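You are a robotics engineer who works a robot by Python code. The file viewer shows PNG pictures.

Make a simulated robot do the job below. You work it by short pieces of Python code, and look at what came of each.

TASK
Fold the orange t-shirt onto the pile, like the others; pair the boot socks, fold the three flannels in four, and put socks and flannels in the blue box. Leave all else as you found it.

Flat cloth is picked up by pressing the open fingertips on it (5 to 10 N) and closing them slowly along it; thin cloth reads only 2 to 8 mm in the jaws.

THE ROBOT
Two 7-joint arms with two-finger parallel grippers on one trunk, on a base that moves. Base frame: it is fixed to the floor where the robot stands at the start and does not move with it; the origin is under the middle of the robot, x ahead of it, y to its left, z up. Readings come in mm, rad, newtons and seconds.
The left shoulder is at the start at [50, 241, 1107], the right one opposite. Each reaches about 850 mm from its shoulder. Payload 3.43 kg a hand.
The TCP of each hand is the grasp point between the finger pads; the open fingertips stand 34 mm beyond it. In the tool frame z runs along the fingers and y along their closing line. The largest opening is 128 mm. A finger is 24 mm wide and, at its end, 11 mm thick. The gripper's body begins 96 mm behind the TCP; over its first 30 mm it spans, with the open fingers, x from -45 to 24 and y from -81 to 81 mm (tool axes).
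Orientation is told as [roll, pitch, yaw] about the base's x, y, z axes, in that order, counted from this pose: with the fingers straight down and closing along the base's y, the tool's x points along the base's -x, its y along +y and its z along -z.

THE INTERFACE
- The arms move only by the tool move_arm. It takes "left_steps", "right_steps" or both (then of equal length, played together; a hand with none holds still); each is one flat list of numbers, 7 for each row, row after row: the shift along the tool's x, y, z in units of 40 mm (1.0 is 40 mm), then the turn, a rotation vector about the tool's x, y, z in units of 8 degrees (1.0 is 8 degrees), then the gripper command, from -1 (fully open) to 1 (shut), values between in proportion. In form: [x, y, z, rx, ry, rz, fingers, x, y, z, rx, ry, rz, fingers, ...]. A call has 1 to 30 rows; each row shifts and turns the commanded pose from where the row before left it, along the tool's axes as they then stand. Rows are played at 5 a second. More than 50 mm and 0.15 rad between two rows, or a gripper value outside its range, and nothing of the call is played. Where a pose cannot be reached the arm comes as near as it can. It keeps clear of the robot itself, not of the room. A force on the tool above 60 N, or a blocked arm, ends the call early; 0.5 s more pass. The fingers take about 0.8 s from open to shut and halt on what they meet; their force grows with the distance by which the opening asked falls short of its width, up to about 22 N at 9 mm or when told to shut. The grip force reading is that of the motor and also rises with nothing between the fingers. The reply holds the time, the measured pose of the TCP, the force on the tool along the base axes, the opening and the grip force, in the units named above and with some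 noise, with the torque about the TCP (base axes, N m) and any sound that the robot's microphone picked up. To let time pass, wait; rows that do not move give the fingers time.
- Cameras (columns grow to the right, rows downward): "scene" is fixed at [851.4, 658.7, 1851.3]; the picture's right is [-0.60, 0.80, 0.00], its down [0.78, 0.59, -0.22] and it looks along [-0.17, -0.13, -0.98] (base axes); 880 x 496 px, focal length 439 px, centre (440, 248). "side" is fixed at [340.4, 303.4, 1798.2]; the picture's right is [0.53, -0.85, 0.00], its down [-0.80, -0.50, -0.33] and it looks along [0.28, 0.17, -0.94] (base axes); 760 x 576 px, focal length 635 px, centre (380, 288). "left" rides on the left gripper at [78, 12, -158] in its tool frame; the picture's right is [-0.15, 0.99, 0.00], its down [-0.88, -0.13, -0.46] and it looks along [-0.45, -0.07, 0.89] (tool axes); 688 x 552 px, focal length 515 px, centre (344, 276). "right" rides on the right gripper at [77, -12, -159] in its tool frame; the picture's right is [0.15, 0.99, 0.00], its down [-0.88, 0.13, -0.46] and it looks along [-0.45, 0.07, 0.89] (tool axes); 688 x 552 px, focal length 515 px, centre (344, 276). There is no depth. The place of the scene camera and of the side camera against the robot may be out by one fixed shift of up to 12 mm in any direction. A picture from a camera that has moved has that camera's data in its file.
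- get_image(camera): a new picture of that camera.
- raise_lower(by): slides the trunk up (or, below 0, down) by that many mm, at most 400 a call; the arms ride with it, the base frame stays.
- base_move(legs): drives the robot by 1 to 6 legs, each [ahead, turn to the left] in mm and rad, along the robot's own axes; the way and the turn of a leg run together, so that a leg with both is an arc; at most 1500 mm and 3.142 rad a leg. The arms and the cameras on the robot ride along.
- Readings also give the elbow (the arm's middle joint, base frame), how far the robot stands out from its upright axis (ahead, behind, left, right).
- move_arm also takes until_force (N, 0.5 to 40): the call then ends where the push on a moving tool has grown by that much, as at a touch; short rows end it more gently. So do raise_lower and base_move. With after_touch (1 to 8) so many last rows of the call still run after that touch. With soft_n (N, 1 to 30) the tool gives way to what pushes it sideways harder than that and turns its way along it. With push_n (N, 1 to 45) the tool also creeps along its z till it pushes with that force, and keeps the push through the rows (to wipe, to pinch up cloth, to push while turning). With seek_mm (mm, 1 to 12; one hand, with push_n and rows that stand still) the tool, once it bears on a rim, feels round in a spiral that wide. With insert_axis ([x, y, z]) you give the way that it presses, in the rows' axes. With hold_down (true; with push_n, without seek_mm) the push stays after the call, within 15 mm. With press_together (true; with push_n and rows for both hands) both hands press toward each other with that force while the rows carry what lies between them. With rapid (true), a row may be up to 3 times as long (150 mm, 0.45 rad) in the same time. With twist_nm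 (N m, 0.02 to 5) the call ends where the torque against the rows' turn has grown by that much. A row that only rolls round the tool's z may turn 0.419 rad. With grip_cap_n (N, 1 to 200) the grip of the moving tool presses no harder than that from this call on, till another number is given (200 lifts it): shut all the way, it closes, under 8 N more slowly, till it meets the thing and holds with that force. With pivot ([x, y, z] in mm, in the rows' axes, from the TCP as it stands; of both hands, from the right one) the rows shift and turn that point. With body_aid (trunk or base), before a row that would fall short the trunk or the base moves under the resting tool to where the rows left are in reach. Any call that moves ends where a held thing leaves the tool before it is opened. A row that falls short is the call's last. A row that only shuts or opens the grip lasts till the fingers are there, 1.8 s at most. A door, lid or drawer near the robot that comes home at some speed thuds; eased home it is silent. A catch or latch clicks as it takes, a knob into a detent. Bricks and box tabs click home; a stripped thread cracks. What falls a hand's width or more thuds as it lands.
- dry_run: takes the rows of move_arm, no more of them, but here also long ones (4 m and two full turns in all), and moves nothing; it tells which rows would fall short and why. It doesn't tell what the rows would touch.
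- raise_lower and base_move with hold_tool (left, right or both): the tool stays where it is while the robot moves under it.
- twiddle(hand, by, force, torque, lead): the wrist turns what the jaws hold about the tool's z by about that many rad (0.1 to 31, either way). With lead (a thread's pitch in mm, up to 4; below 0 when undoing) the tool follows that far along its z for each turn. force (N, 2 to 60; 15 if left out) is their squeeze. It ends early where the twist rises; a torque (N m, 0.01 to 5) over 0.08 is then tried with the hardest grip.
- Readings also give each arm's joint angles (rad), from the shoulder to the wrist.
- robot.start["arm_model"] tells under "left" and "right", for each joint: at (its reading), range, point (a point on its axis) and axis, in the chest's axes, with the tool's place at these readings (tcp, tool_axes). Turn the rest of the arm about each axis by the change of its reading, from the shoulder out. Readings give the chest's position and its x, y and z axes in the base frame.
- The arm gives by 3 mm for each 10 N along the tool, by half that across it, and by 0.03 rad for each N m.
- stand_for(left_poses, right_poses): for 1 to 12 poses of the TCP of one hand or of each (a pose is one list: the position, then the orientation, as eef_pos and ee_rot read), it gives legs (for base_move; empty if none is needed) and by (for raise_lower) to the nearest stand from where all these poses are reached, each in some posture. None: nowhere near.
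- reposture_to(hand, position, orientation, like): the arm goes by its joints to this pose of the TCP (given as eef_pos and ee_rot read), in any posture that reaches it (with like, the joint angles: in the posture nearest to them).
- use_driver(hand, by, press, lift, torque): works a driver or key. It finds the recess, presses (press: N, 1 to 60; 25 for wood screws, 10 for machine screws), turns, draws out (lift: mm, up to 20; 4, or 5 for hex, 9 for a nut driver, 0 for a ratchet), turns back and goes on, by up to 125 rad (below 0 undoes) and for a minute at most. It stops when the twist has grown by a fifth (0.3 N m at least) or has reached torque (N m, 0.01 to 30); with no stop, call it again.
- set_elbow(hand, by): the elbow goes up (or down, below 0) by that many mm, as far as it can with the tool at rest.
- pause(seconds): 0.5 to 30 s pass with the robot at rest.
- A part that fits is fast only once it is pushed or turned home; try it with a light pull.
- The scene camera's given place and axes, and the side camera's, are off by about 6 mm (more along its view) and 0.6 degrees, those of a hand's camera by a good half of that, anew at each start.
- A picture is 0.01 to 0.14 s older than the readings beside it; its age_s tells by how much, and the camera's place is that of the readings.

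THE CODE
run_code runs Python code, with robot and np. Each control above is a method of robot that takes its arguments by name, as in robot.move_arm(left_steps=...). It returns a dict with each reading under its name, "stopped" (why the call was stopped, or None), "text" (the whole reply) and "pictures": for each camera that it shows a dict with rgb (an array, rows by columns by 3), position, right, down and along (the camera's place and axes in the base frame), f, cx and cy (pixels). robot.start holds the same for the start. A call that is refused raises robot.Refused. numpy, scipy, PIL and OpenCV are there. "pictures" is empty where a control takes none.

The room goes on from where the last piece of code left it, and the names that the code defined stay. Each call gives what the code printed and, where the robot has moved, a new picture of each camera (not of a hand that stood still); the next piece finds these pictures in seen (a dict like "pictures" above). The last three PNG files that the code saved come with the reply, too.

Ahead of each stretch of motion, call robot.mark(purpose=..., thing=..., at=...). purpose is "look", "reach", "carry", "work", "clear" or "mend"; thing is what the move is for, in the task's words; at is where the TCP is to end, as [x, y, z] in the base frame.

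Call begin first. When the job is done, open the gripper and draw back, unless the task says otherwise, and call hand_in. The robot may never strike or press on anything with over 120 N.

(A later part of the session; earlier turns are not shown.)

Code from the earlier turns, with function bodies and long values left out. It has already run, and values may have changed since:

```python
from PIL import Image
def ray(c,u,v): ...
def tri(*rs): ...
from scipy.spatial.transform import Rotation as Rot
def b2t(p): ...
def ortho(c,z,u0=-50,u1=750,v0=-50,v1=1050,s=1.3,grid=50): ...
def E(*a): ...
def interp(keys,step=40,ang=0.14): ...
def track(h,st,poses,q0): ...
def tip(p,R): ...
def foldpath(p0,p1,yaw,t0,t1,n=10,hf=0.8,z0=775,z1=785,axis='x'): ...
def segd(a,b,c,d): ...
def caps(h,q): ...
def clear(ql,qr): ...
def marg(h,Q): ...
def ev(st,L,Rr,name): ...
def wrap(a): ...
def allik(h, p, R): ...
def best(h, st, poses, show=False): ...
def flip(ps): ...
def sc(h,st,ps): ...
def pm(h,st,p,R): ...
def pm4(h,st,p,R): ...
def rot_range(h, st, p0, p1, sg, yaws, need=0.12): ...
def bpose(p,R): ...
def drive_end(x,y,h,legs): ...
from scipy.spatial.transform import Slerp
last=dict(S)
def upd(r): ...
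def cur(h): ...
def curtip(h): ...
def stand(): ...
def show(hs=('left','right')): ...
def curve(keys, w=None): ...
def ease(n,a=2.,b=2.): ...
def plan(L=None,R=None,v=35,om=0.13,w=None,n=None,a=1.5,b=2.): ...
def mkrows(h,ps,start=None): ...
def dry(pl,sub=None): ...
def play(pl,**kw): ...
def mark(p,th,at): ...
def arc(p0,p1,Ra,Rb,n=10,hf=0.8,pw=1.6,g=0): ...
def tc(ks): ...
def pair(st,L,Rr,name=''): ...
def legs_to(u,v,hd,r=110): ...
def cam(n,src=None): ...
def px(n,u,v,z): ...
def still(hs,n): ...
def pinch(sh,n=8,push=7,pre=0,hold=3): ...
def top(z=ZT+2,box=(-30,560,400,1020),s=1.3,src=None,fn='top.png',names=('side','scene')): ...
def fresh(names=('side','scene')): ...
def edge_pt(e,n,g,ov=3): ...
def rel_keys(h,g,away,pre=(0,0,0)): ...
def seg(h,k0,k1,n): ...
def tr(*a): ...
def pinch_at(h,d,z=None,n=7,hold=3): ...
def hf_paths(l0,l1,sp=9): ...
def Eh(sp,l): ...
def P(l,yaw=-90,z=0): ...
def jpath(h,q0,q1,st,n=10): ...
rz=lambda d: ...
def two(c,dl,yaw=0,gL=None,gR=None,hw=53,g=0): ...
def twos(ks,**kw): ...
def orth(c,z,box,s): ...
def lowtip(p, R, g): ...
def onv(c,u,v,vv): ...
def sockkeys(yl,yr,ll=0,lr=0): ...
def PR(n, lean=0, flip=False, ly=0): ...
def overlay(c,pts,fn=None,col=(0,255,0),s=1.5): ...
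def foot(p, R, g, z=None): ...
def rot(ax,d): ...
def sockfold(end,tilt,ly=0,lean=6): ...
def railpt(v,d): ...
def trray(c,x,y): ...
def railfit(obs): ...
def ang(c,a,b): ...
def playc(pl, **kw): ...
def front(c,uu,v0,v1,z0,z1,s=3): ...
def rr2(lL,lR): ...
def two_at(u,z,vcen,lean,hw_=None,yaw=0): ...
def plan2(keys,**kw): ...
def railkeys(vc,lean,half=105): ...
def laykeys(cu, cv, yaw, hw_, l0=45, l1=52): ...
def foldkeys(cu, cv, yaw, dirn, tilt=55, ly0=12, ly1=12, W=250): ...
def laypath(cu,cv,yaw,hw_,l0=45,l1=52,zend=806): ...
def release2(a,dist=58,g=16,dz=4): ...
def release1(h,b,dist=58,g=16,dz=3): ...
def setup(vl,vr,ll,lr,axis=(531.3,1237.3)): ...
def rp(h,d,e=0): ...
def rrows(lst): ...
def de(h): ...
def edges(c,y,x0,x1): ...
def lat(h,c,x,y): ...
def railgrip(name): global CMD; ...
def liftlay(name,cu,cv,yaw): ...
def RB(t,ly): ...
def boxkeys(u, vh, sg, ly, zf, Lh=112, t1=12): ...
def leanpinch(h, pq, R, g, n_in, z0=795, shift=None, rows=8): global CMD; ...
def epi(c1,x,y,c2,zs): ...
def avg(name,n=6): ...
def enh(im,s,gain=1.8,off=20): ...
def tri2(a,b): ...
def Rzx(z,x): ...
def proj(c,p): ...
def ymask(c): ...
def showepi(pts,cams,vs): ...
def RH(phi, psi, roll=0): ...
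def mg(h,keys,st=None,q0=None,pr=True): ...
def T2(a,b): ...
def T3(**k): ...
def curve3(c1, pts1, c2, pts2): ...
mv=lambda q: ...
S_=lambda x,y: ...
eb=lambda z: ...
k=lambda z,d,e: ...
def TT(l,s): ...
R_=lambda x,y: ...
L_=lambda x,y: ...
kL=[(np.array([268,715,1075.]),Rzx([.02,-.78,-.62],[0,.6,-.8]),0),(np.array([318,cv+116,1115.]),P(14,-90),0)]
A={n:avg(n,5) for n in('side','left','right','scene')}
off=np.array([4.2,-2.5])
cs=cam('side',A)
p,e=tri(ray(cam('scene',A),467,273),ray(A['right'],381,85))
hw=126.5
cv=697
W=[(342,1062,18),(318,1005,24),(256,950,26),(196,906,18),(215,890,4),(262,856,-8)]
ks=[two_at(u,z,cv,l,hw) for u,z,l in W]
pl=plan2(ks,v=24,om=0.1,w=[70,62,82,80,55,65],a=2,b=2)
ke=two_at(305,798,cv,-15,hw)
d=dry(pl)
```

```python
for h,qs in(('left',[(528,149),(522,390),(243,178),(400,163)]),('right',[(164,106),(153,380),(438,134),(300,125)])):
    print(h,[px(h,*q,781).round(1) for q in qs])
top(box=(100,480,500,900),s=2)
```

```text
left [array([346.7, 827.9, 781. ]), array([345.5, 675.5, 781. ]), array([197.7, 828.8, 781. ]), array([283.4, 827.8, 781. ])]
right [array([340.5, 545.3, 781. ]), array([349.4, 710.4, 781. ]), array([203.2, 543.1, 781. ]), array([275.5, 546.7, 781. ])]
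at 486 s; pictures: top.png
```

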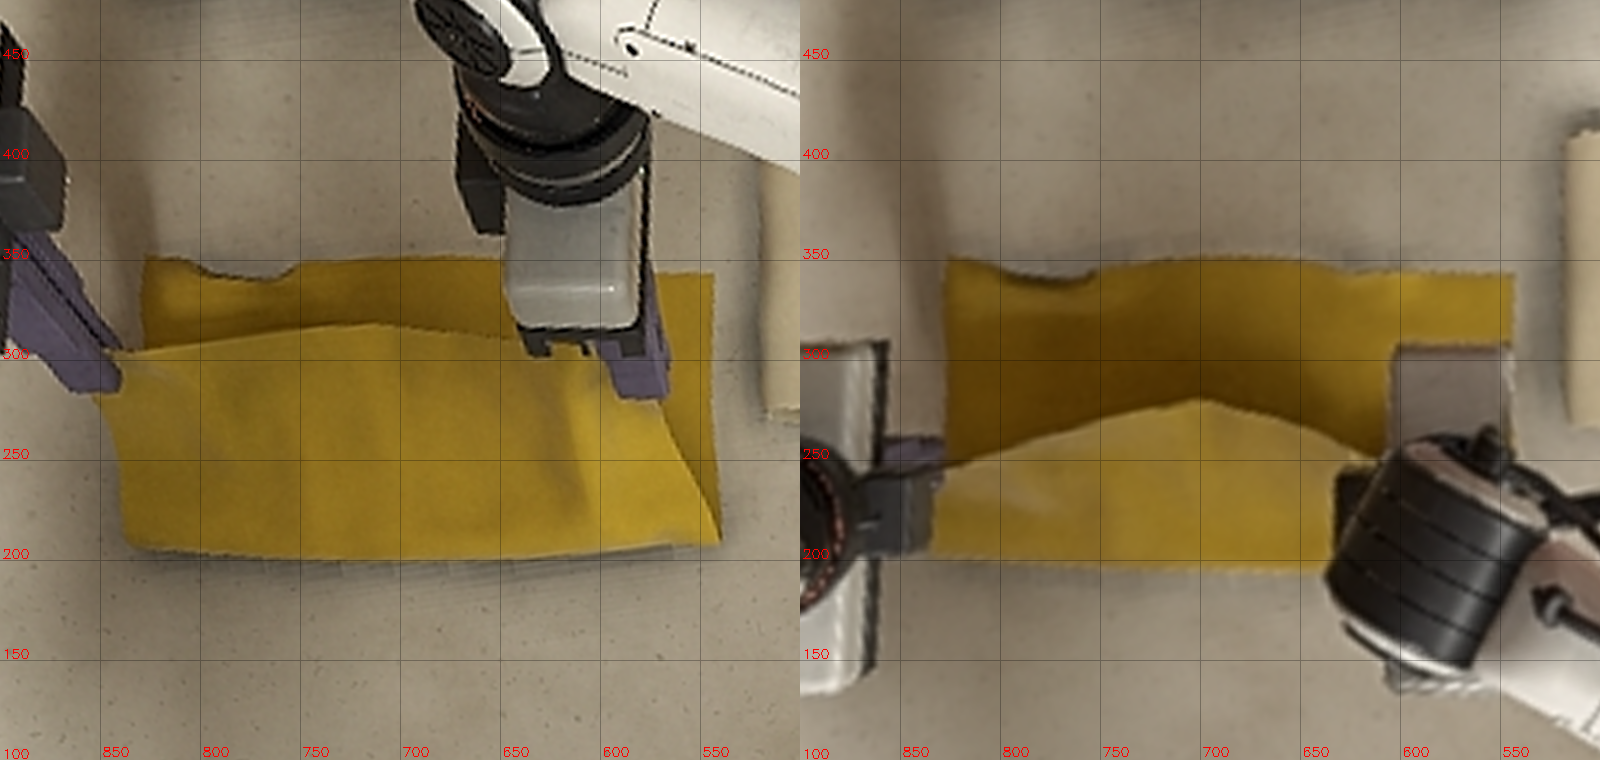

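```python
kl=(np.array([317,817,797.]),P(-15,-90),0);kr=(np.array([310,559.5,797.]),P(-15,90),0)
ml=(np.array([298,818,820.]),P(-13,-90),0);mr=(np.array([292,562,820.]),P(-13,90),0)
pl=plan(L=[ml,kl],R=[mr,kr],v=16,a=1.5,b=2)
for h,k in(('left',kl),('right',kr)):
    p,R,_=k;pl[h]+=[(p,R,20),(p,R,44),(p,R,44)]+[(p-R[:,2]*d+[e,0,0],R,44) for d,e in((6,1),(20,3),(40,3),(58,0),(68,-3))]
d=dry(pl)
if 'every row' in d['text']:
    mark('work','yellow flannel',tip(*kl[:2])[0]);play(pl);show()
```

```text
dry 15 rows: every row is in reach
["left joints allow a turn about the tool's z of: [2.094, -3.84]", "right joints allow a turn about the tool's z of: [3.84, -2.094]"]
miss {'left': [0.2, 0.3, -0.1], 'right': [1.0, -1.0, 0.7]}
t 490.3 stopped None stand [-196.11  646.77   -1.91 1221.7 ]
  left tip [331.76 817.28 862.61] z [-0.26 -0.01 -0.96] x [-0.  1. -0.] F [ 0.07 -1.56  1.8 ] gap 44.0 gf 0.0 q [ 1.37  0.42 -1.53  1.03  1.6  -1.65 -0.92]
  right tip [325.57 558.47 863.36] z [-0.26 -0.   -0.97] x [ 0. -1.  0.] F [ 1.12  3.23 -0.9 ] gap 44.1 gf 0.0 q [ 1.44  0.09 -1.69  0.82  1.73 -1.59 -0.89]
at 490 s; pictures: scene, right, left, side
```

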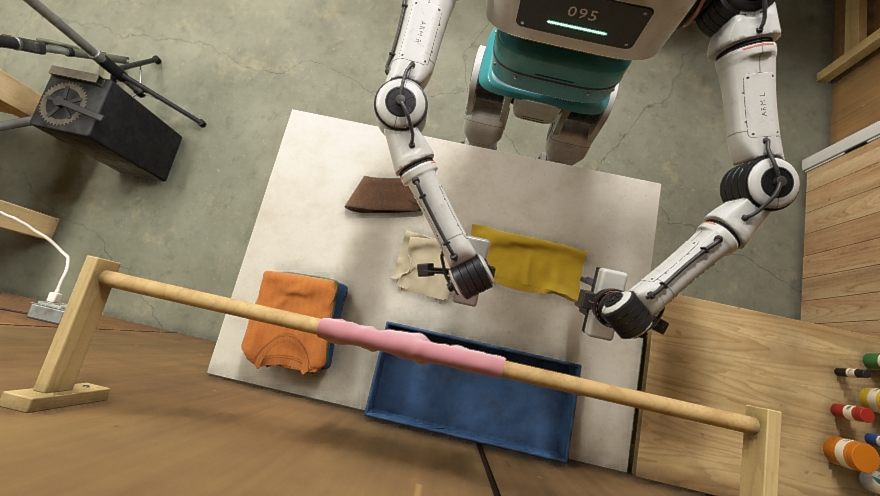

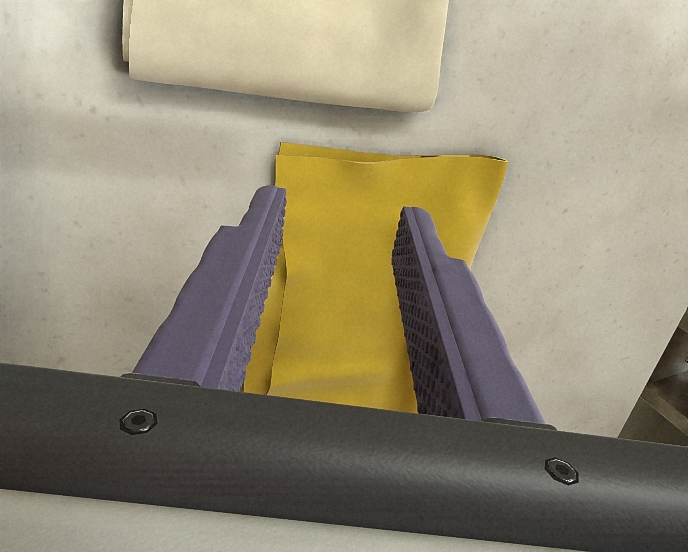

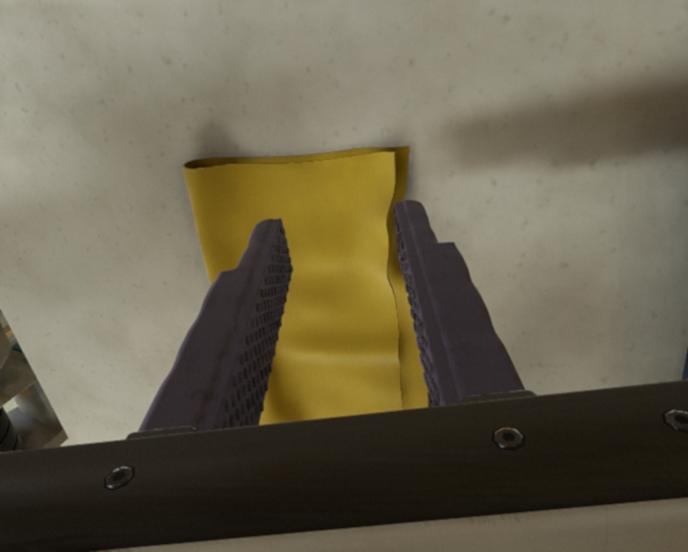

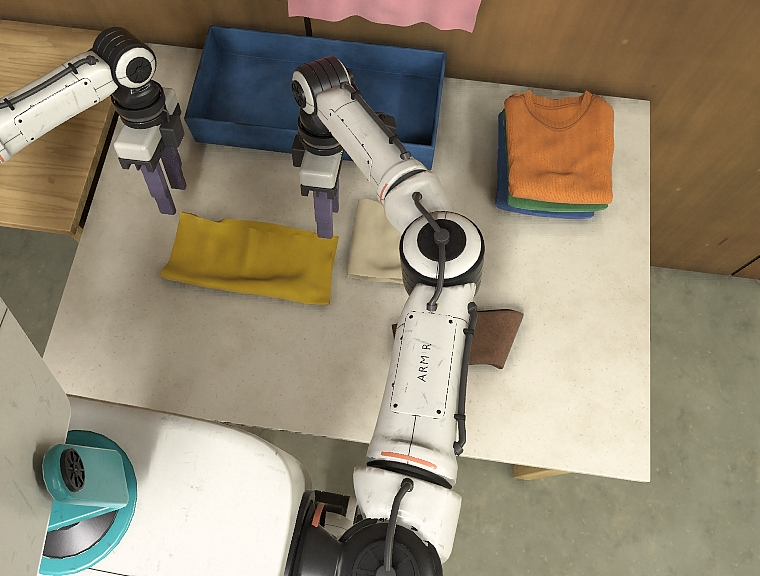

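```python
for h,qs in(('left',[(410,146),(394,152),(184,163),(300,159),(300,163)]),('right',[(281,142),(277,155),(508,160),(390,154),(390,161),(440,156),(320,78),(130,78),(432,110)])):
    print(h,[px(h,*q,782).round(1) for q in qs])
top(box=(100,480,480,880),s=2)
Image.fromarray(np.hstack([ortho(cam('left'),782,170,400,700,880,s=4),ortho(cam('right'),782,170,400,480,660,s=4)])).save('h.png')
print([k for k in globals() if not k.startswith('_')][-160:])
```

```text
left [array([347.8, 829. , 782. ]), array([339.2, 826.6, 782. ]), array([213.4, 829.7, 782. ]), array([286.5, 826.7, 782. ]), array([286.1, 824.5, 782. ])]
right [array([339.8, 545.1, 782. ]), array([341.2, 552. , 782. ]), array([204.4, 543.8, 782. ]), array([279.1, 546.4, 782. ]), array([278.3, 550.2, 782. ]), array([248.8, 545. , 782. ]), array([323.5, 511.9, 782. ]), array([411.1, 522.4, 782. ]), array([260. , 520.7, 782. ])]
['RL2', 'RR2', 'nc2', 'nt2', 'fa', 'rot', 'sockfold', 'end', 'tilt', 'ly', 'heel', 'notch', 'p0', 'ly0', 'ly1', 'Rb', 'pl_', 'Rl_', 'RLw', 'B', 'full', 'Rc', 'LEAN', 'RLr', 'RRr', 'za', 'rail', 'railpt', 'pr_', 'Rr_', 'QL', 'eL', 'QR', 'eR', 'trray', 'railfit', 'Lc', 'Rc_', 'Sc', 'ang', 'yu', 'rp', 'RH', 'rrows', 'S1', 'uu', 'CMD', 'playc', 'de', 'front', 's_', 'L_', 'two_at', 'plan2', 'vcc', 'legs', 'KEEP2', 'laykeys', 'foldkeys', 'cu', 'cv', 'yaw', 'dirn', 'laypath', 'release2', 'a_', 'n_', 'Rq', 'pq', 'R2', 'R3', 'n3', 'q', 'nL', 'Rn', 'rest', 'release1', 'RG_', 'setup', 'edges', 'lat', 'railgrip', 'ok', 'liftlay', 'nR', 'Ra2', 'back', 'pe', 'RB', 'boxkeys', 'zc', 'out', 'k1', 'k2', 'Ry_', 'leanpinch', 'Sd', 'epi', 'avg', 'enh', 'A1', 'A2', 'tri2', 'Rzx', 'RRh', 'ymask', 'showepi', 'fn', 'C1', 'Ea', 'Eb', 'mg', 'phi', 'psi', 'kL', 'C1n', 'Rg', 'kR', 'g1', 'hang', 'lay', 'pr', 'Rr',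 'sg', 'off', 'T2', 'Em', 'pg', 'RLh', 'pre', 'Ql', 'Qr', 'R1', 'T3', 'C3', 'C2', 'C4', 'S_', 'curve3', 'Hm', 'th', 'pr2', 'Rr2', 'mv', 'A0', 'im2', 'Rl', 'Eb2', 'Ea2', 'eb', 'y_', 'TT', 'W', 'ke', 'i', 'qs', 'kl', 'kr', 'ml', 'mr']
at 490 s; pictures: top.png, h.png
```

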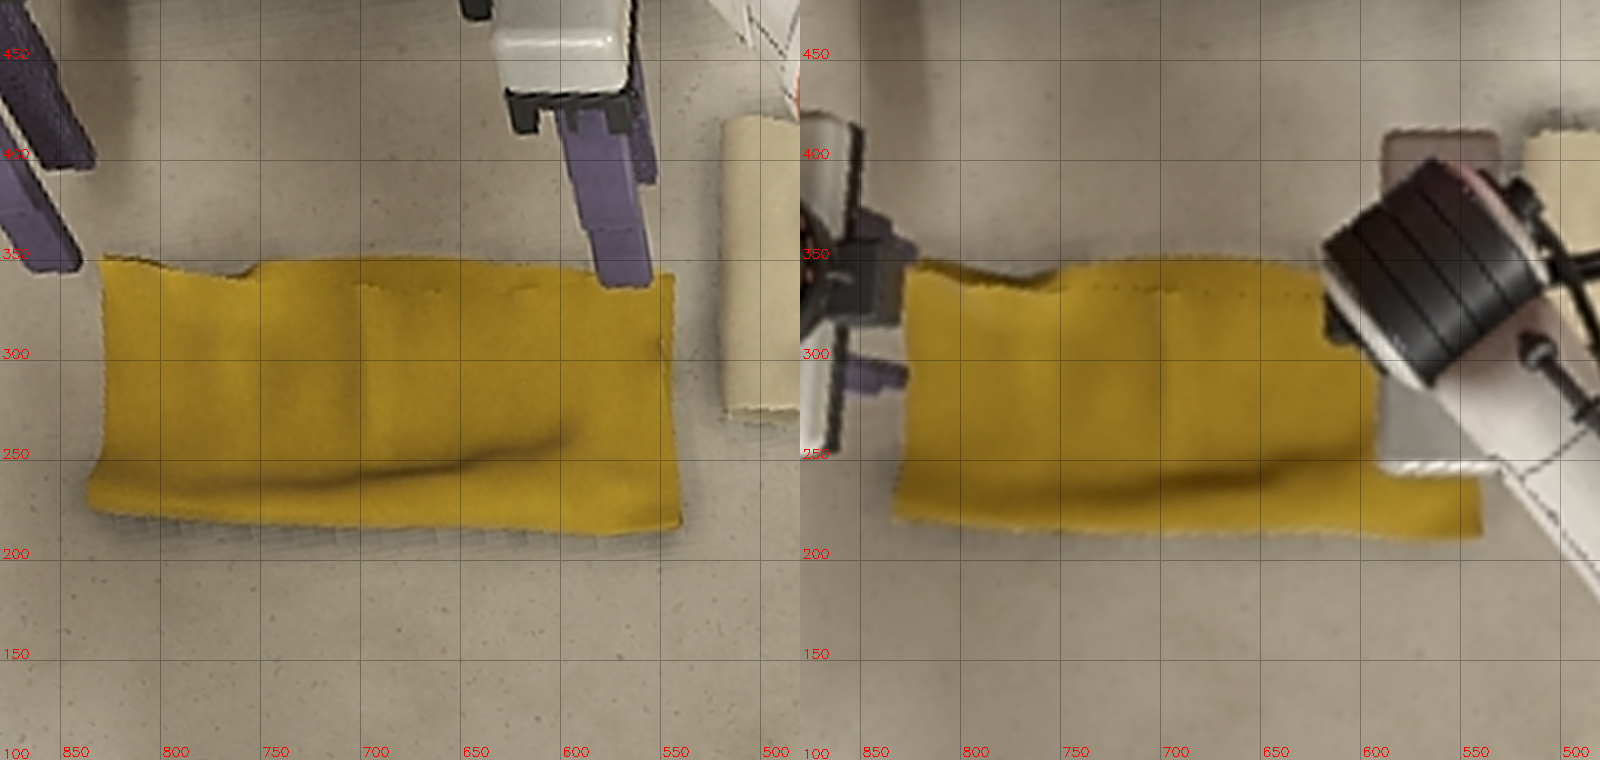

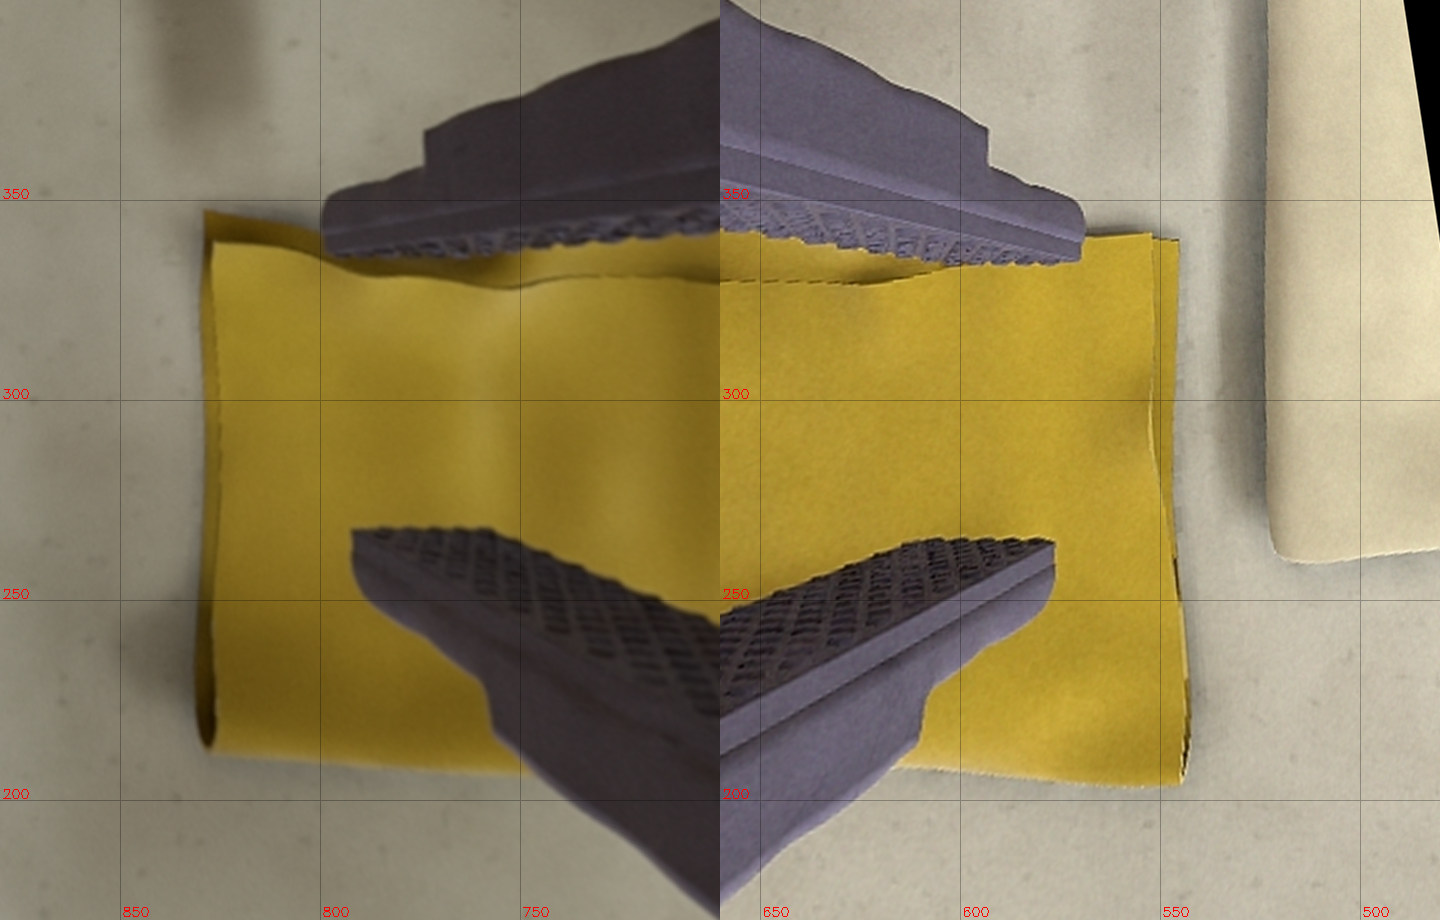

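```python
for k in('Ra','Rb','R2','R3','Rn','Ra2','Rq','rest','n_','nL','nR','n3'):
    v=globals().get(k);print(k, np.array(v).round(2).T if isinstance(v,np.ndarray) else v)
```

```text
Ra [[-0.99 -0.   -0.14]
 [-0.01  1.    0.07]
 [ 0.14  0.07 -0.99]]
Rb [[-0.98 -0.   -0.17]
 [ 0.14  0.59 -0.8 ]
 [ 0.1  -0.81 -0.58]]
R2 [[-0.07 -1.   -0.01]
 [-1.    0.07  0.03]
 [-0.03  0.01 -1.  ]]
R3 [[-0.12 -0.99 -0.  ]
 [-0.99  0.12  0.04]
 [-0.04  0.01 -1.  ]]
Rn [[-1.    0.   -0.09]
 [-0.01  1.    0.06]
 [ 0.09  0.06 -0.99]]
Ra2 [[-1.   -0.   -0.09]
 [-0.01  1.    0.07]
 [ 0.09  0.07 -0.99]]
Rq [[-0.19 -0.98  0.  ]
 [-0.98  0.19  0.03]
 [-0.03  0.01 -1.  ]]
rest [(array([333.96, 656.07, 850.05]), array([[-0.99,  0.03,  0.11],
       [ 0.01,  0.98, -0.21],
       [-0.11, -0.2 , -0.97]]), 0.0), (array([333.86, 670.49, 864.3 ]), array([[-0.99,  0.04,  0.11],
       [ 0.01,  0.96, -0.28],
       [-0.12, -0.28, -0.95]]), 0.0), (array([333.76, 684.9 , 875.48]), array([[-0.99,  0.05,  0.11],
       [ 0.01,  0.94, -0.35],
       [-0.13, -0.35, -0.93]]), 0.0), (array([333.67, 699.31, 882.67]), array([[-0.99,  0.07,  0.12],
       [ 0.01,  0.91, -0.42],
       [-0.13, -0.41, -0.9 ]]), 0.0), (array([333.57, 713.71, 881.3 ]), array([[-0.99,  0.08,  0.12],
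       [ 0.01,  0.87, -0.49],
       [-0.14, -0.48, -0.87]]), 0.0), (array([333.47, 728.12, 875.6 ]), array([[-0.99,  0.09,  0.12],
       [ 0.01,  0.83, -0.55],
       [-0.14, -0.54, -0.83]]), 0.0), (array([333.37, 742.52, 866.21]), array([[-0.99,  0.1 ,  0.11],
       [ 0.01,  0.79, -0.61],
       [-0.15, -0.6 , -0.78]]), 0.0), (array([333.27, 757.  , 853.85]), array([[-0.99,  0.11,  0.11],
       [ 0.01,  0.74, -0.67],
       [-0.16, -0.66, -0.73]]), 0.0), (array([333.17, 771.04, 839.33]), array([[-0.99,  0.12,  0.11],
       [ 0.  ,  0.69, -0.72],
       [-0.16, -0.71, -0.68]]), 0.0), (array([333.08, 784.22, 823.61]), array([[-0.99,  0.13,  0.11],
       [ 0.  ,  0.64, -0.77],
       [-0.17, -0.76, -0.63]]), 0.0), (array([333.02, 793.71, 810.74]), array([[-0.99,  0.14,  0.1 ],
       [ 0.  ,  0.6 , -0.8 ],
       [-0.17, -0.79, -0.59]]), 0.0), (array([333., 797., 806.]), array([[-0.98,  0.14,  0.1 ],
       [-0.  ,  0.59, -0.81],
       [-0.17, -0.8 , -0.58]]), 0.0)]
n_ [ 0.98 -0.19  0.  ]
nL [-0.04  1.    0.  ]
nR [ 0. -1.  0.]
n3 [ 0.99 -0.12  0.  ]
at 490 s; pictures: none, as the robot has not moved
```

```python
Ra=PR((0,-1),4,True,5);Rb=PR((0,-1),-54,True,10);Rc=PR((0,-1),-70,True,10)
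p0=np.array([275,563.5,784.])
kL=[(np.array([305,690,885.]),Rot.from_matrix([curtip('left')[1],Ra]).mean().as_matrix(),44),(p0+[-3,8,52],Ra,44),(p0,Ra,44)]
kR=[(np.array([300,470,905.]),P(0,90),44),(np.array([262,385,930.]),E('x',10)@P(8,90),44),(np.array([255,372,932.]),E('x',12)@P(10,90),44)]
pl=plan(L=kL,R=kR,v=30,om=0.14,w=[150,150,70],a=1.5,b=3)
st=stand();Ql,_=track('left',st,tc(pl['left']),last['left_joint angles']);Qr,_=track('right',st,tc(pl['right']),last['right_joint angles'])
print('clear',[round(clear(a,b)) for a,b in zip(Ql,Qr)],Ql[-1],Qr[-1]);d=dry(pl)
fold=arc(p0+[0,22,0],[283,798,808],Ra,Rb,n=10,hf=.85)+[(np.array([283,800,824.]),Rc,0),(np.array([283,864,830.]),Rc,0)]
mg('left',[k[:2] for k in fold],q0=Ql[-1])
# neighbour table corner
print(b2t(tri(ray(cam('side'),76,232),ray(cam('scene'),655,292))[0]))
```

```text
clear [160, 159, 159, 158, 157, 156, 156, 155, 154, 151, 147, 143, 139, 135, 131, 127, 123, 119, 115, 112, 108, 104, 103, 104, 103, 103, 105, 101, 96, 89, 82, 74, 67, 60, 53, 47, 37, 17, -16, -58, -59, -40, -17, 2, 5, 2, -1, -4, -8, -11, -15, -18, -20, -22, -22, -22] [ 1.21 -0.12 -1.64  1.07  1.16 -1.43  1.29] [ 0.8  -0.25 -2.54  0.26  0.66 -1.98 -2.97]
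dry 56 rows: right hand would fall short: row 14, 15, 16, 17, 18, 19, 20, 21, 22, 23, 24, 25, 26, 27, 28 (row 14: joint 6 at its end (1 is at the shoulder); short by 4.0 mm and 0.122 rad; the last pose is in reach with the trunk moved by -250.0 mm; with body_aid the robot looks for a place from which the rows are in reach)
left margin 0.36 joint (np.int64(0), np.int64(1)) of 15 err [0.02 0.  ] qend [ 0.42  0.71 -0.4   1.    2.06 -1.5  -0.44]
[ 286.14 1003.97  785.62]
at 490 s; pictures: scene, side
```

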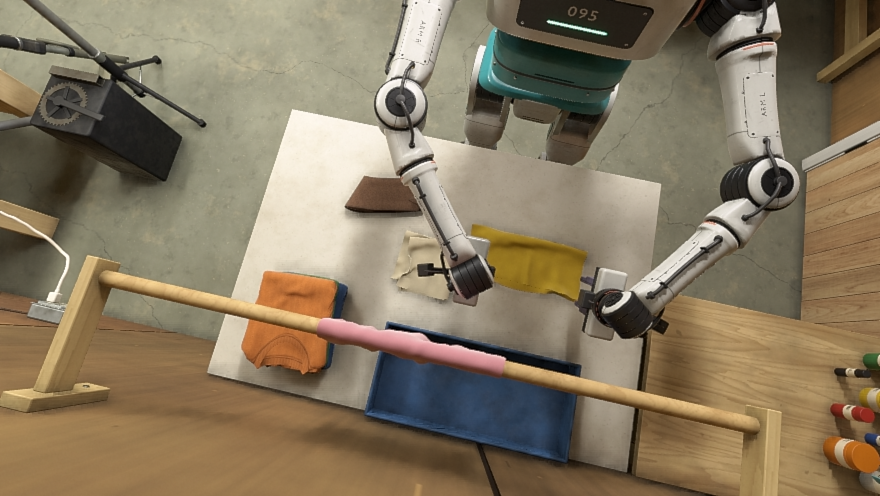

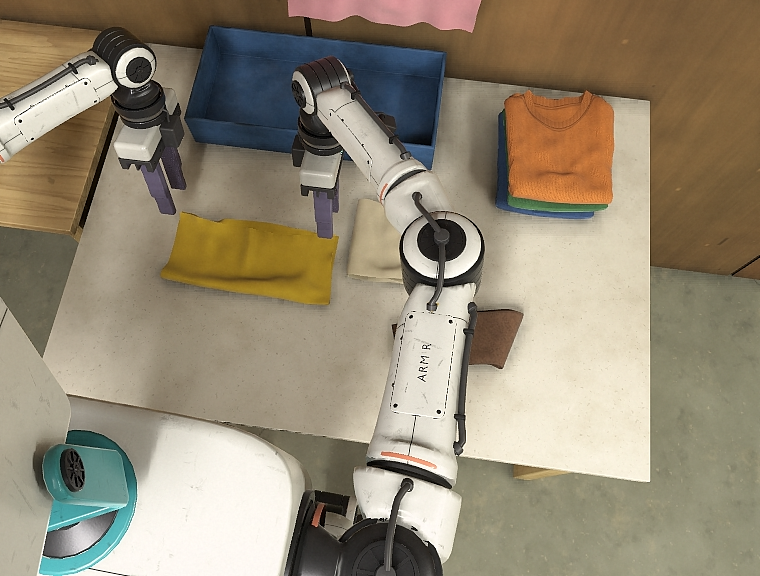

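```python
rx=lambda d:Rot.from_euler('x',d,degrees=True).as_matrix()
kR=[(np.array([300,470,905.]),P(0,90),44),(np.array([262,395,928.]),rx(9)@P(8,90),44),(np.array([255,385,930.]),rx(10)@P(10,90),44)]
pl=plan(L=kL,R=kR,v=30,om=0.14,w=[150,150,70],a=1.5,b=3)
Ql,_=track('left',st,tc(pl['left']),last['left_joint angles']);Qr,_=track('right',st,tc(pl['right']),last['right_joint angles'])
cl=[round(clear(a,b)) for a,b in zip(Ql,Qr)];print('clear',cl,Ql[-1],Qr[-1]);d=dry(pl)
if 'every row' in d['text'] and min(cl)>45:
    mark('reach','yellow flannel',tip(p0,Ra)[0]);play(pl);show()
    Image.fromarray(overlay(cam('left'),foot(*curtip('left'),44,z=780),s=2)).save('l.png')
```

```text
clear [160, 158, 155, 141, 127, 112, 99, 89, 80, 72, 58, 48, 43, 41, 40, 40, 41] [ 1.22 -0.12 -1.65  1.07  1.18 -1.42  1.29] [ 1.42  1.11 -1.49  1.98  1.47 -1.3  -0.72]
dry 17 rows: every row is in reach
at 490 s; pictures: scene, side
```

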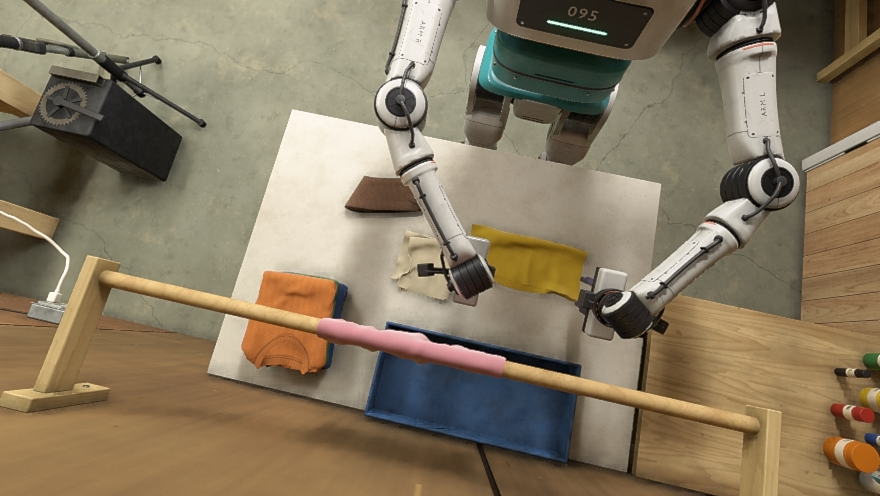

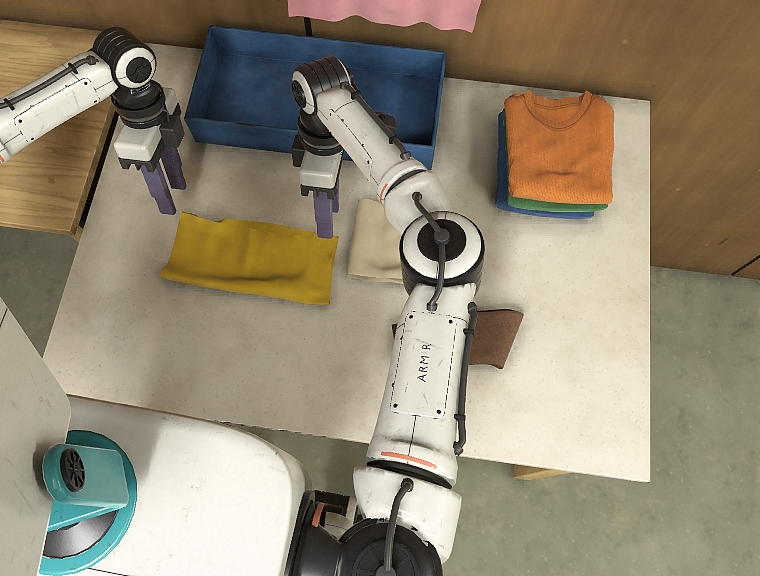

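```python
kR=[(np.array([300,455,905.]),P(0,90),44),(np.array([266,362,928.]),rx(9)@P(8,90),44),(np.array([260,350,930.]),rx(10)@P(10,90),44)]
pl=plan(L=kL,R=kR,v=30,om=0.14,w=[150,150,70],a=1.5,b=3)
Ql,_=track('left',st,tc(pl['left']),last['left_joint angles']);Qr,_=track('right',st,tc(pl['right']),last['right_joint angles'])
cl=[round(clear(a,b)) for a,b in zip(Ql,Qr)];print('clear',cl,Ql[-1],Qr[-1]);d=dry(pl)
if 'every row' in d['text'] and min(cl)>45:
    mark('reach','yellow flannel',tip(p0,Ra)[0]);play(pl);show()
    Image.fromarray(overlay(cam('left'),foot(*curtip('left'),44,z=780),s=2)).save('l.png')
```

```text
clear [160, 161, 160, 149, 137, 125, 114, 107, 101, 98, 88, 80, 76, 75, 74, 75, 75] [ 1.22 -0.12 -1.65  1.07  1.18 -1.42  1.29] [ 1.4   1.17 -1.47  1.92  1.51 -1.3  -0.84]
dry 17 rows: every row is in reach
["left joints allow a turn about the tool's z of: [4.363, -1.745]", "right joints allow a turn about the tool's z of: [3.84, -2.094]"]
miss {'left': [-0.8, 0.6, -0.7], 'right': [-1.7, 1.2, -0.2]}
t 494.2 stopped None stand [-196.11  646.77   -1.91 1222.1 ]
  left tip [274.22 564.13 783.33] z [ 0.09  0.07 -0.99] x [-1.    0.   -0.09] F [ 0.42 -0.52  0.8 ] gap 44.0 gf 0.2 q [ 1.23 -0.12 -1.68  1.09  1.19 -1.41  1.32]
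  right tip [258.29 351.17 929.82] z [ 0.17  0.17 -0.97] x [-0.   -0.99 -0.17] F [ 1.23  3.72 -1.7 ] gap 44.1 gf 0.1 q [ 1.54  1.19 -1.64  1.95  1.54 -1.24 -0.83]
at 494 s; pictures: scene, right, left, side, l.png
```

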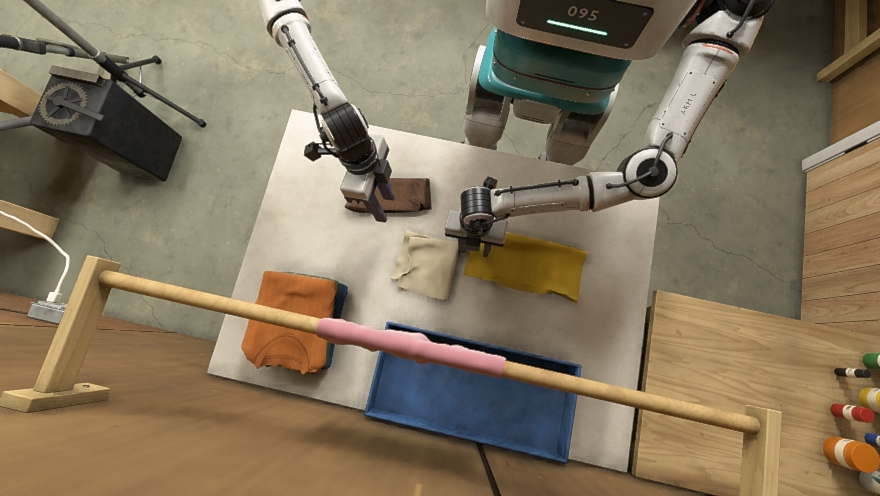

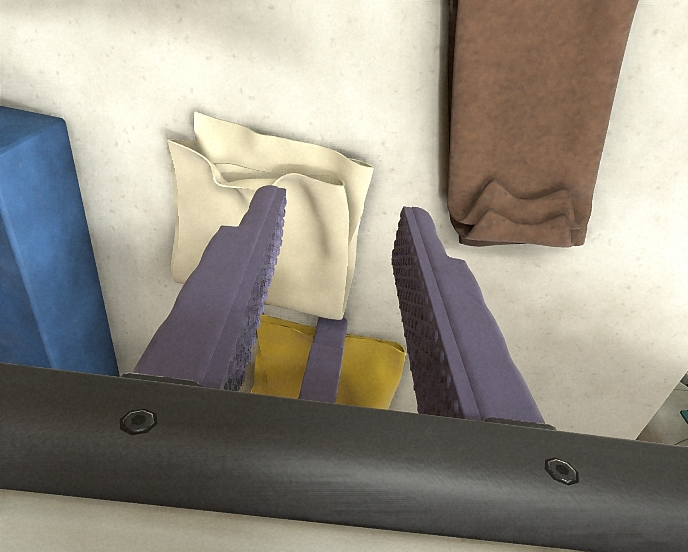

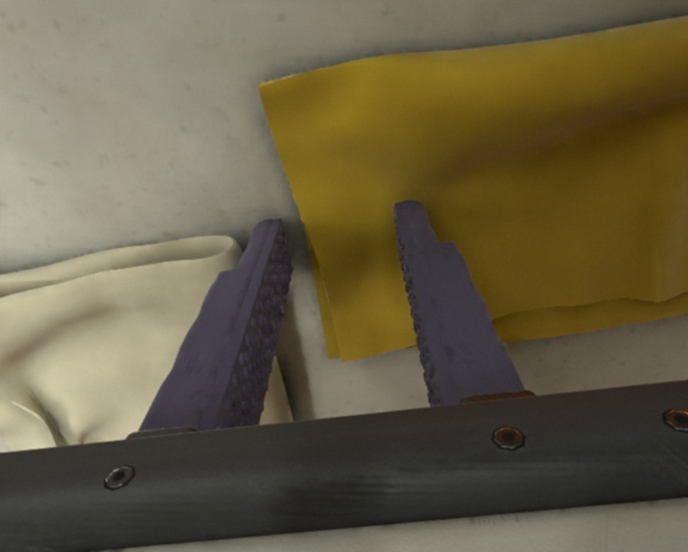

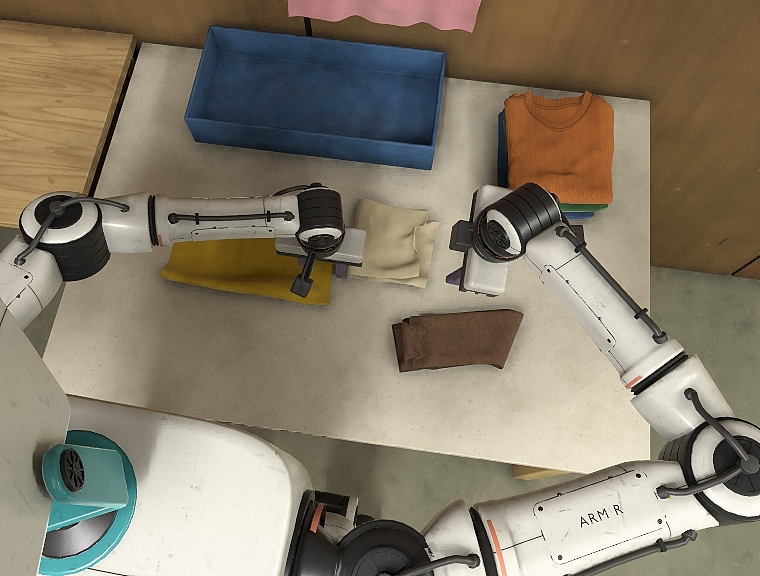

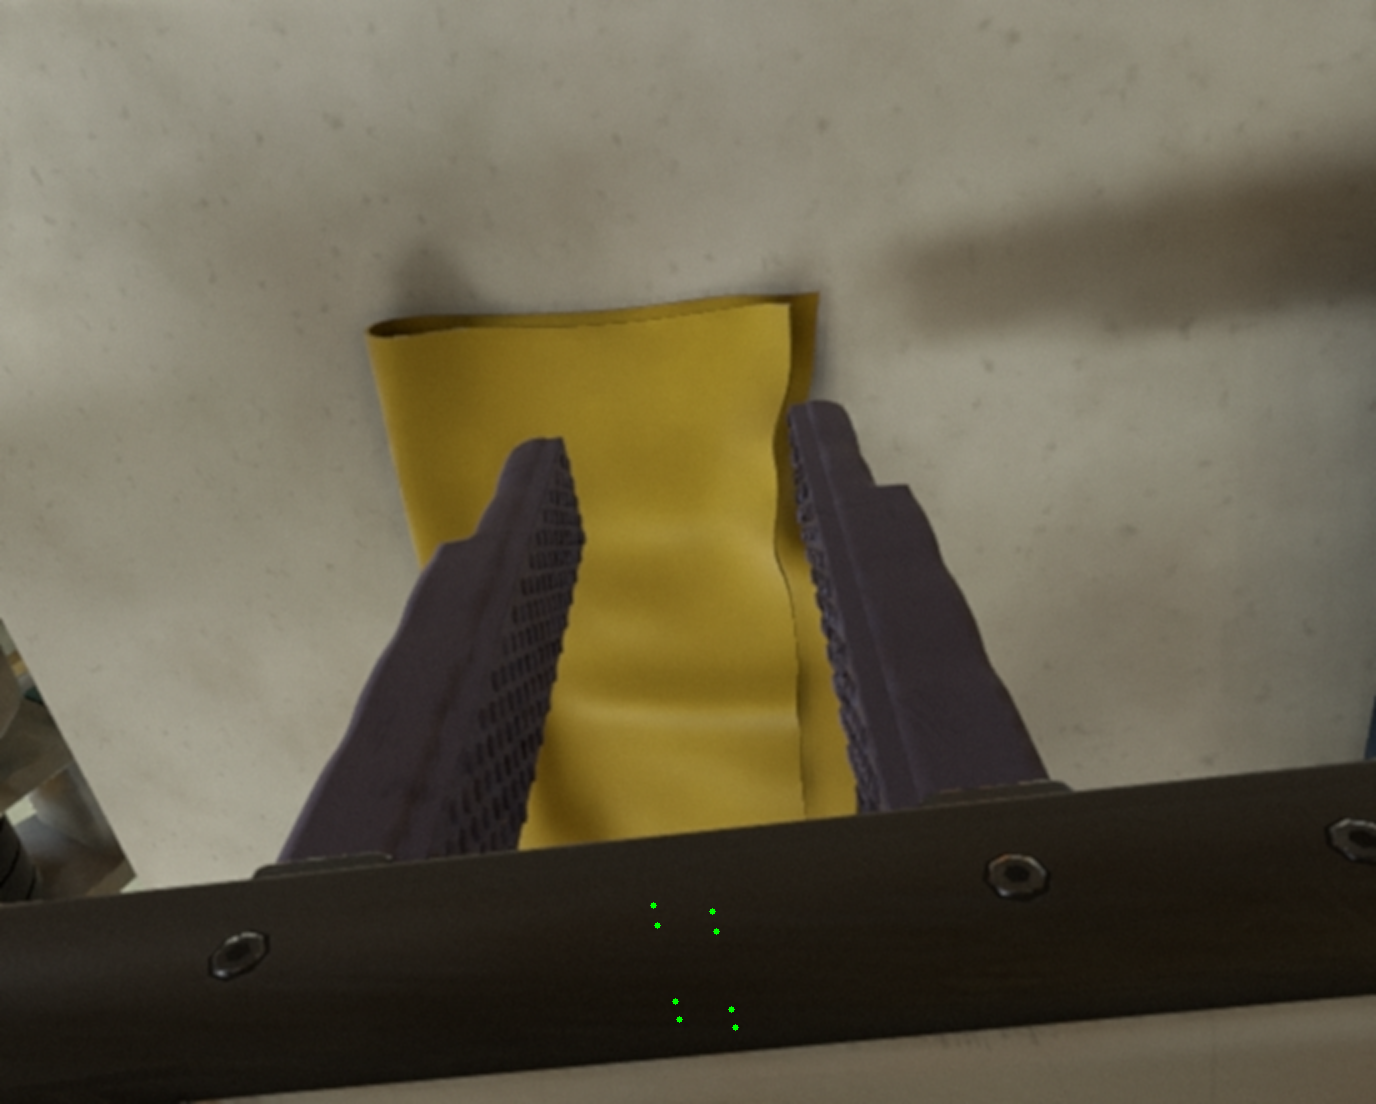

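```python
Rcream=seen['right']
mark('work','yellow flannel',tip([283,798,808.],Rb)[0])
pinch({'left':(0,21,0)},n=8,push=7.5,pre=2,hold=3)
pq,Rq=curtip('left')
full=arc([pq[0],pq[1],783],[283,798,808],Ra,Rb,n=14,hf=.85)
print([k[0].round() for k in full])
play({'left':[(pq+[0,2,8],Rq,0)]+full[1:4]});show(['left'])
```

```text
["left joints allow a turn about the tool's z of: [4.363, -1.745]"]
miss {'left': [0.3, -2.2, -1.2]}
t 496.9 stopped None stand [-196.2   646.81   -1.91 1222.2 ]
  left tip [274.56 582.92 782.1 ] z [ 0.09  0.07 -0.99] x [-1.    0.01 -0.08] F [-0.31 -2.16  7.5 ] gap 7.6 gf 3.1 q [ 1.23 -0.05 -1.68  1.17  1.19 -1.41  1.32]
[array([275., 583., 783.]), array([275., 598., 805.]), array([276., 614., 825.]), array([276., 629., 842.]), array([277., 644., 858.]), array([278., 660., 871.]), array([278., 675., 881.]), array([279., 690., 887.]), array([279., 706., 885.]), array([280., 721., 878.]), array([281., 737., 869.]), array([281., 752., 857.]), array([282., 767., 843.]), array([282., 783., 826.]), array([283., 798., 808.])]
["left joints allow a turn about the tool's z of: [4.363, -1.745]"]
miss {'left': [-0.4, 2.0, -3.3]}
t 498.2 stopped None stand [-196.2   646.81   -1.91 1222.1 ]
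  left tip [275.98 631.01 839.21] z [ 0.1  -0.14 -0.98] x [-0.99  0.   -0.11] F [ 2.27 -1.78  2.  ] gap 4.8 gf 22.0 q [ 1.27  0.31 -1.56  1.59  1.21 -1.34  1.33]
at 498 s; pictures: scene, left, side
```

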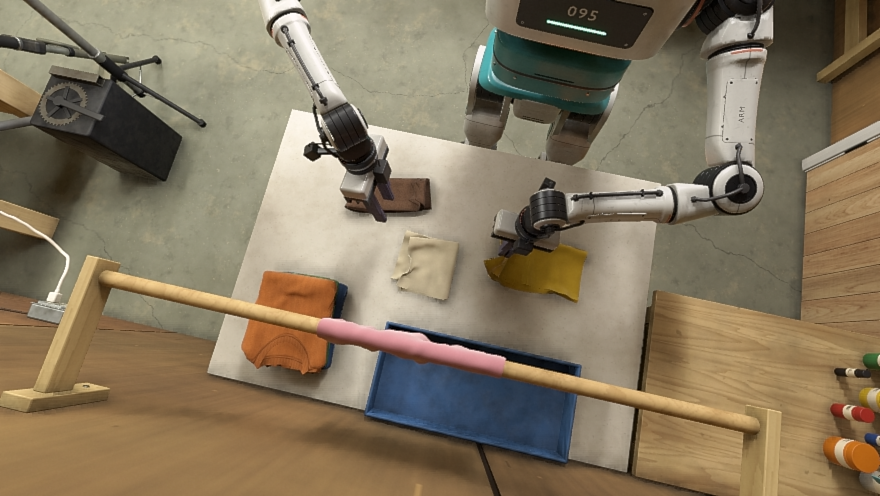

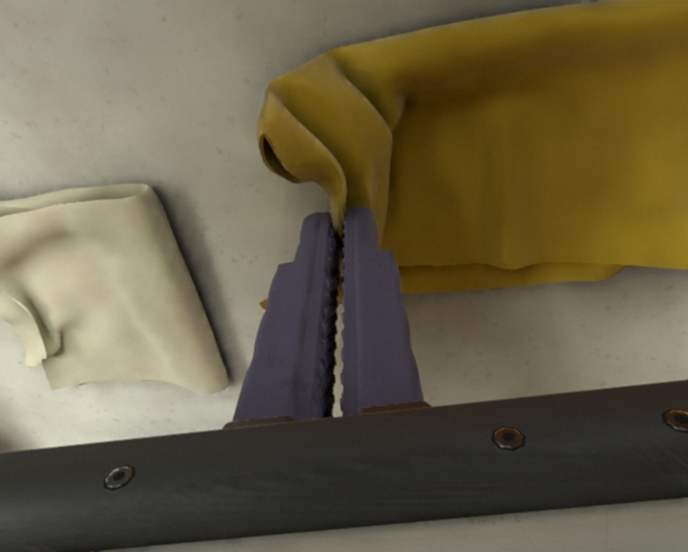

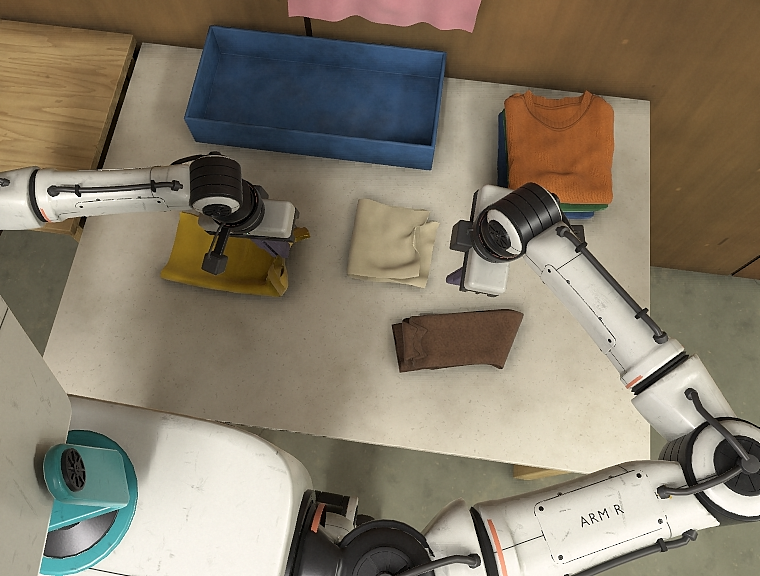

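```python
Rc=PR((0,-1),-69,True,8)
sl=Slerp([0,1],Rot.from_matrix([full[3][1],Rc]))
rest=[(k[0]+[0,0,max(0,(i-6)/5)**2*15],sl(i/11).as_matrix(),0) for i,k in enumerate(full[4:],1)]
pl={'left':rest};d=dry(pl);print([k[0].round() for k in rest[-4:]])
if 'every row' in d['text']: play(pl);show(['left'])
A={n:avg(n,3) for n in('side','left','scene')}
top(box=(130,420,620,940),s=2.5,src=A)
```

```text
dry 11 rows: every row is in reach
[array([281., 752., 859.]), array([282., 767., 848.]), array([282., 783., 836.]), array([283., 798., 823.])]
["left joints allow a turn about the tool's z of: [2.618, -3.665]"]
miss {'left': [0.3, -0.5, -0.5]}
t 501.0 stopped None stand [-196.11  646.77   -1.91 1222.2 ]
  left tip [283.3  797.47 822.49] z [ 0.05 -0.93 -0.35] x [-0.99  0.   -0.14] F [ 6.65 -0.57  5.5 ] gap 4.3 gf 21.9 q [ 0.59  0.84 -0.96  1.16  2.42 -1.15 -0.45]
Traceback (most recent call last):
  File "code198", line 7, in <module>
    top(box=(130,420,620,940),s=2.5,src=A)
    ~~~^^^^^^^^^^^^^^^^^^^^^^^^^^^^^^^^^^^
  File "code17", line 5, in top
    ims=[ortho(cam(n,src),z,*box,s=s) for n in names];Image.fromarray(np.hstack(ims)).save(fn)
                                                      ~~~~~~~~~~~~~~~^^^^^^^^^^^^^^^^
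TypeError: Cannot handle this data type: (1, 1, 3), <f8
at 501 s; pictures: scene, left, side
```

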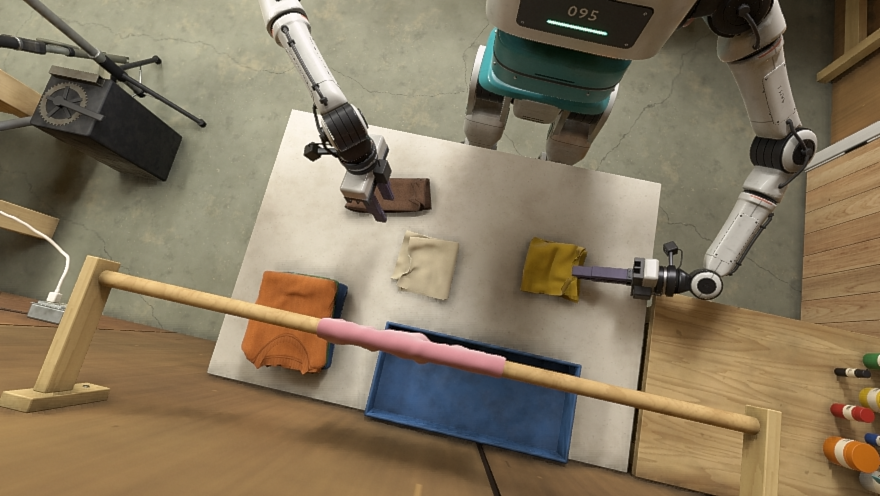

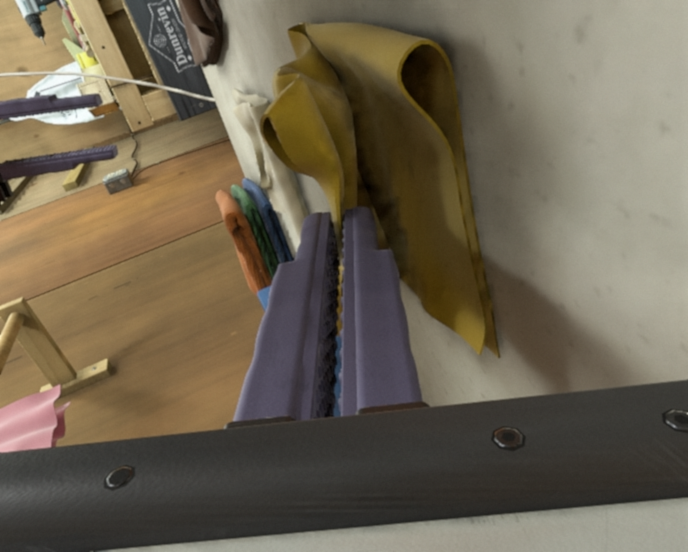

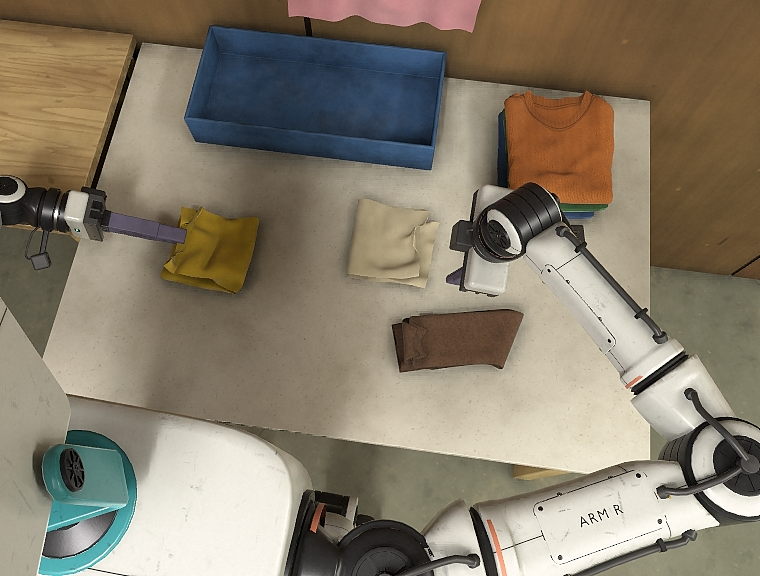

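```python
_avg=avg
def avg(name,n=6):
    c=_avg(name,n);c['rgb']=np.clip(c['rgb']+.5,0,255).astype(np.uint8);return c
A={n:avg(n,4) for n in('side','left','scene')}
top(z=792,box=(150,400,640,900),s=3,src=A)
```

```text
at 501 s; pictures: top.png
```

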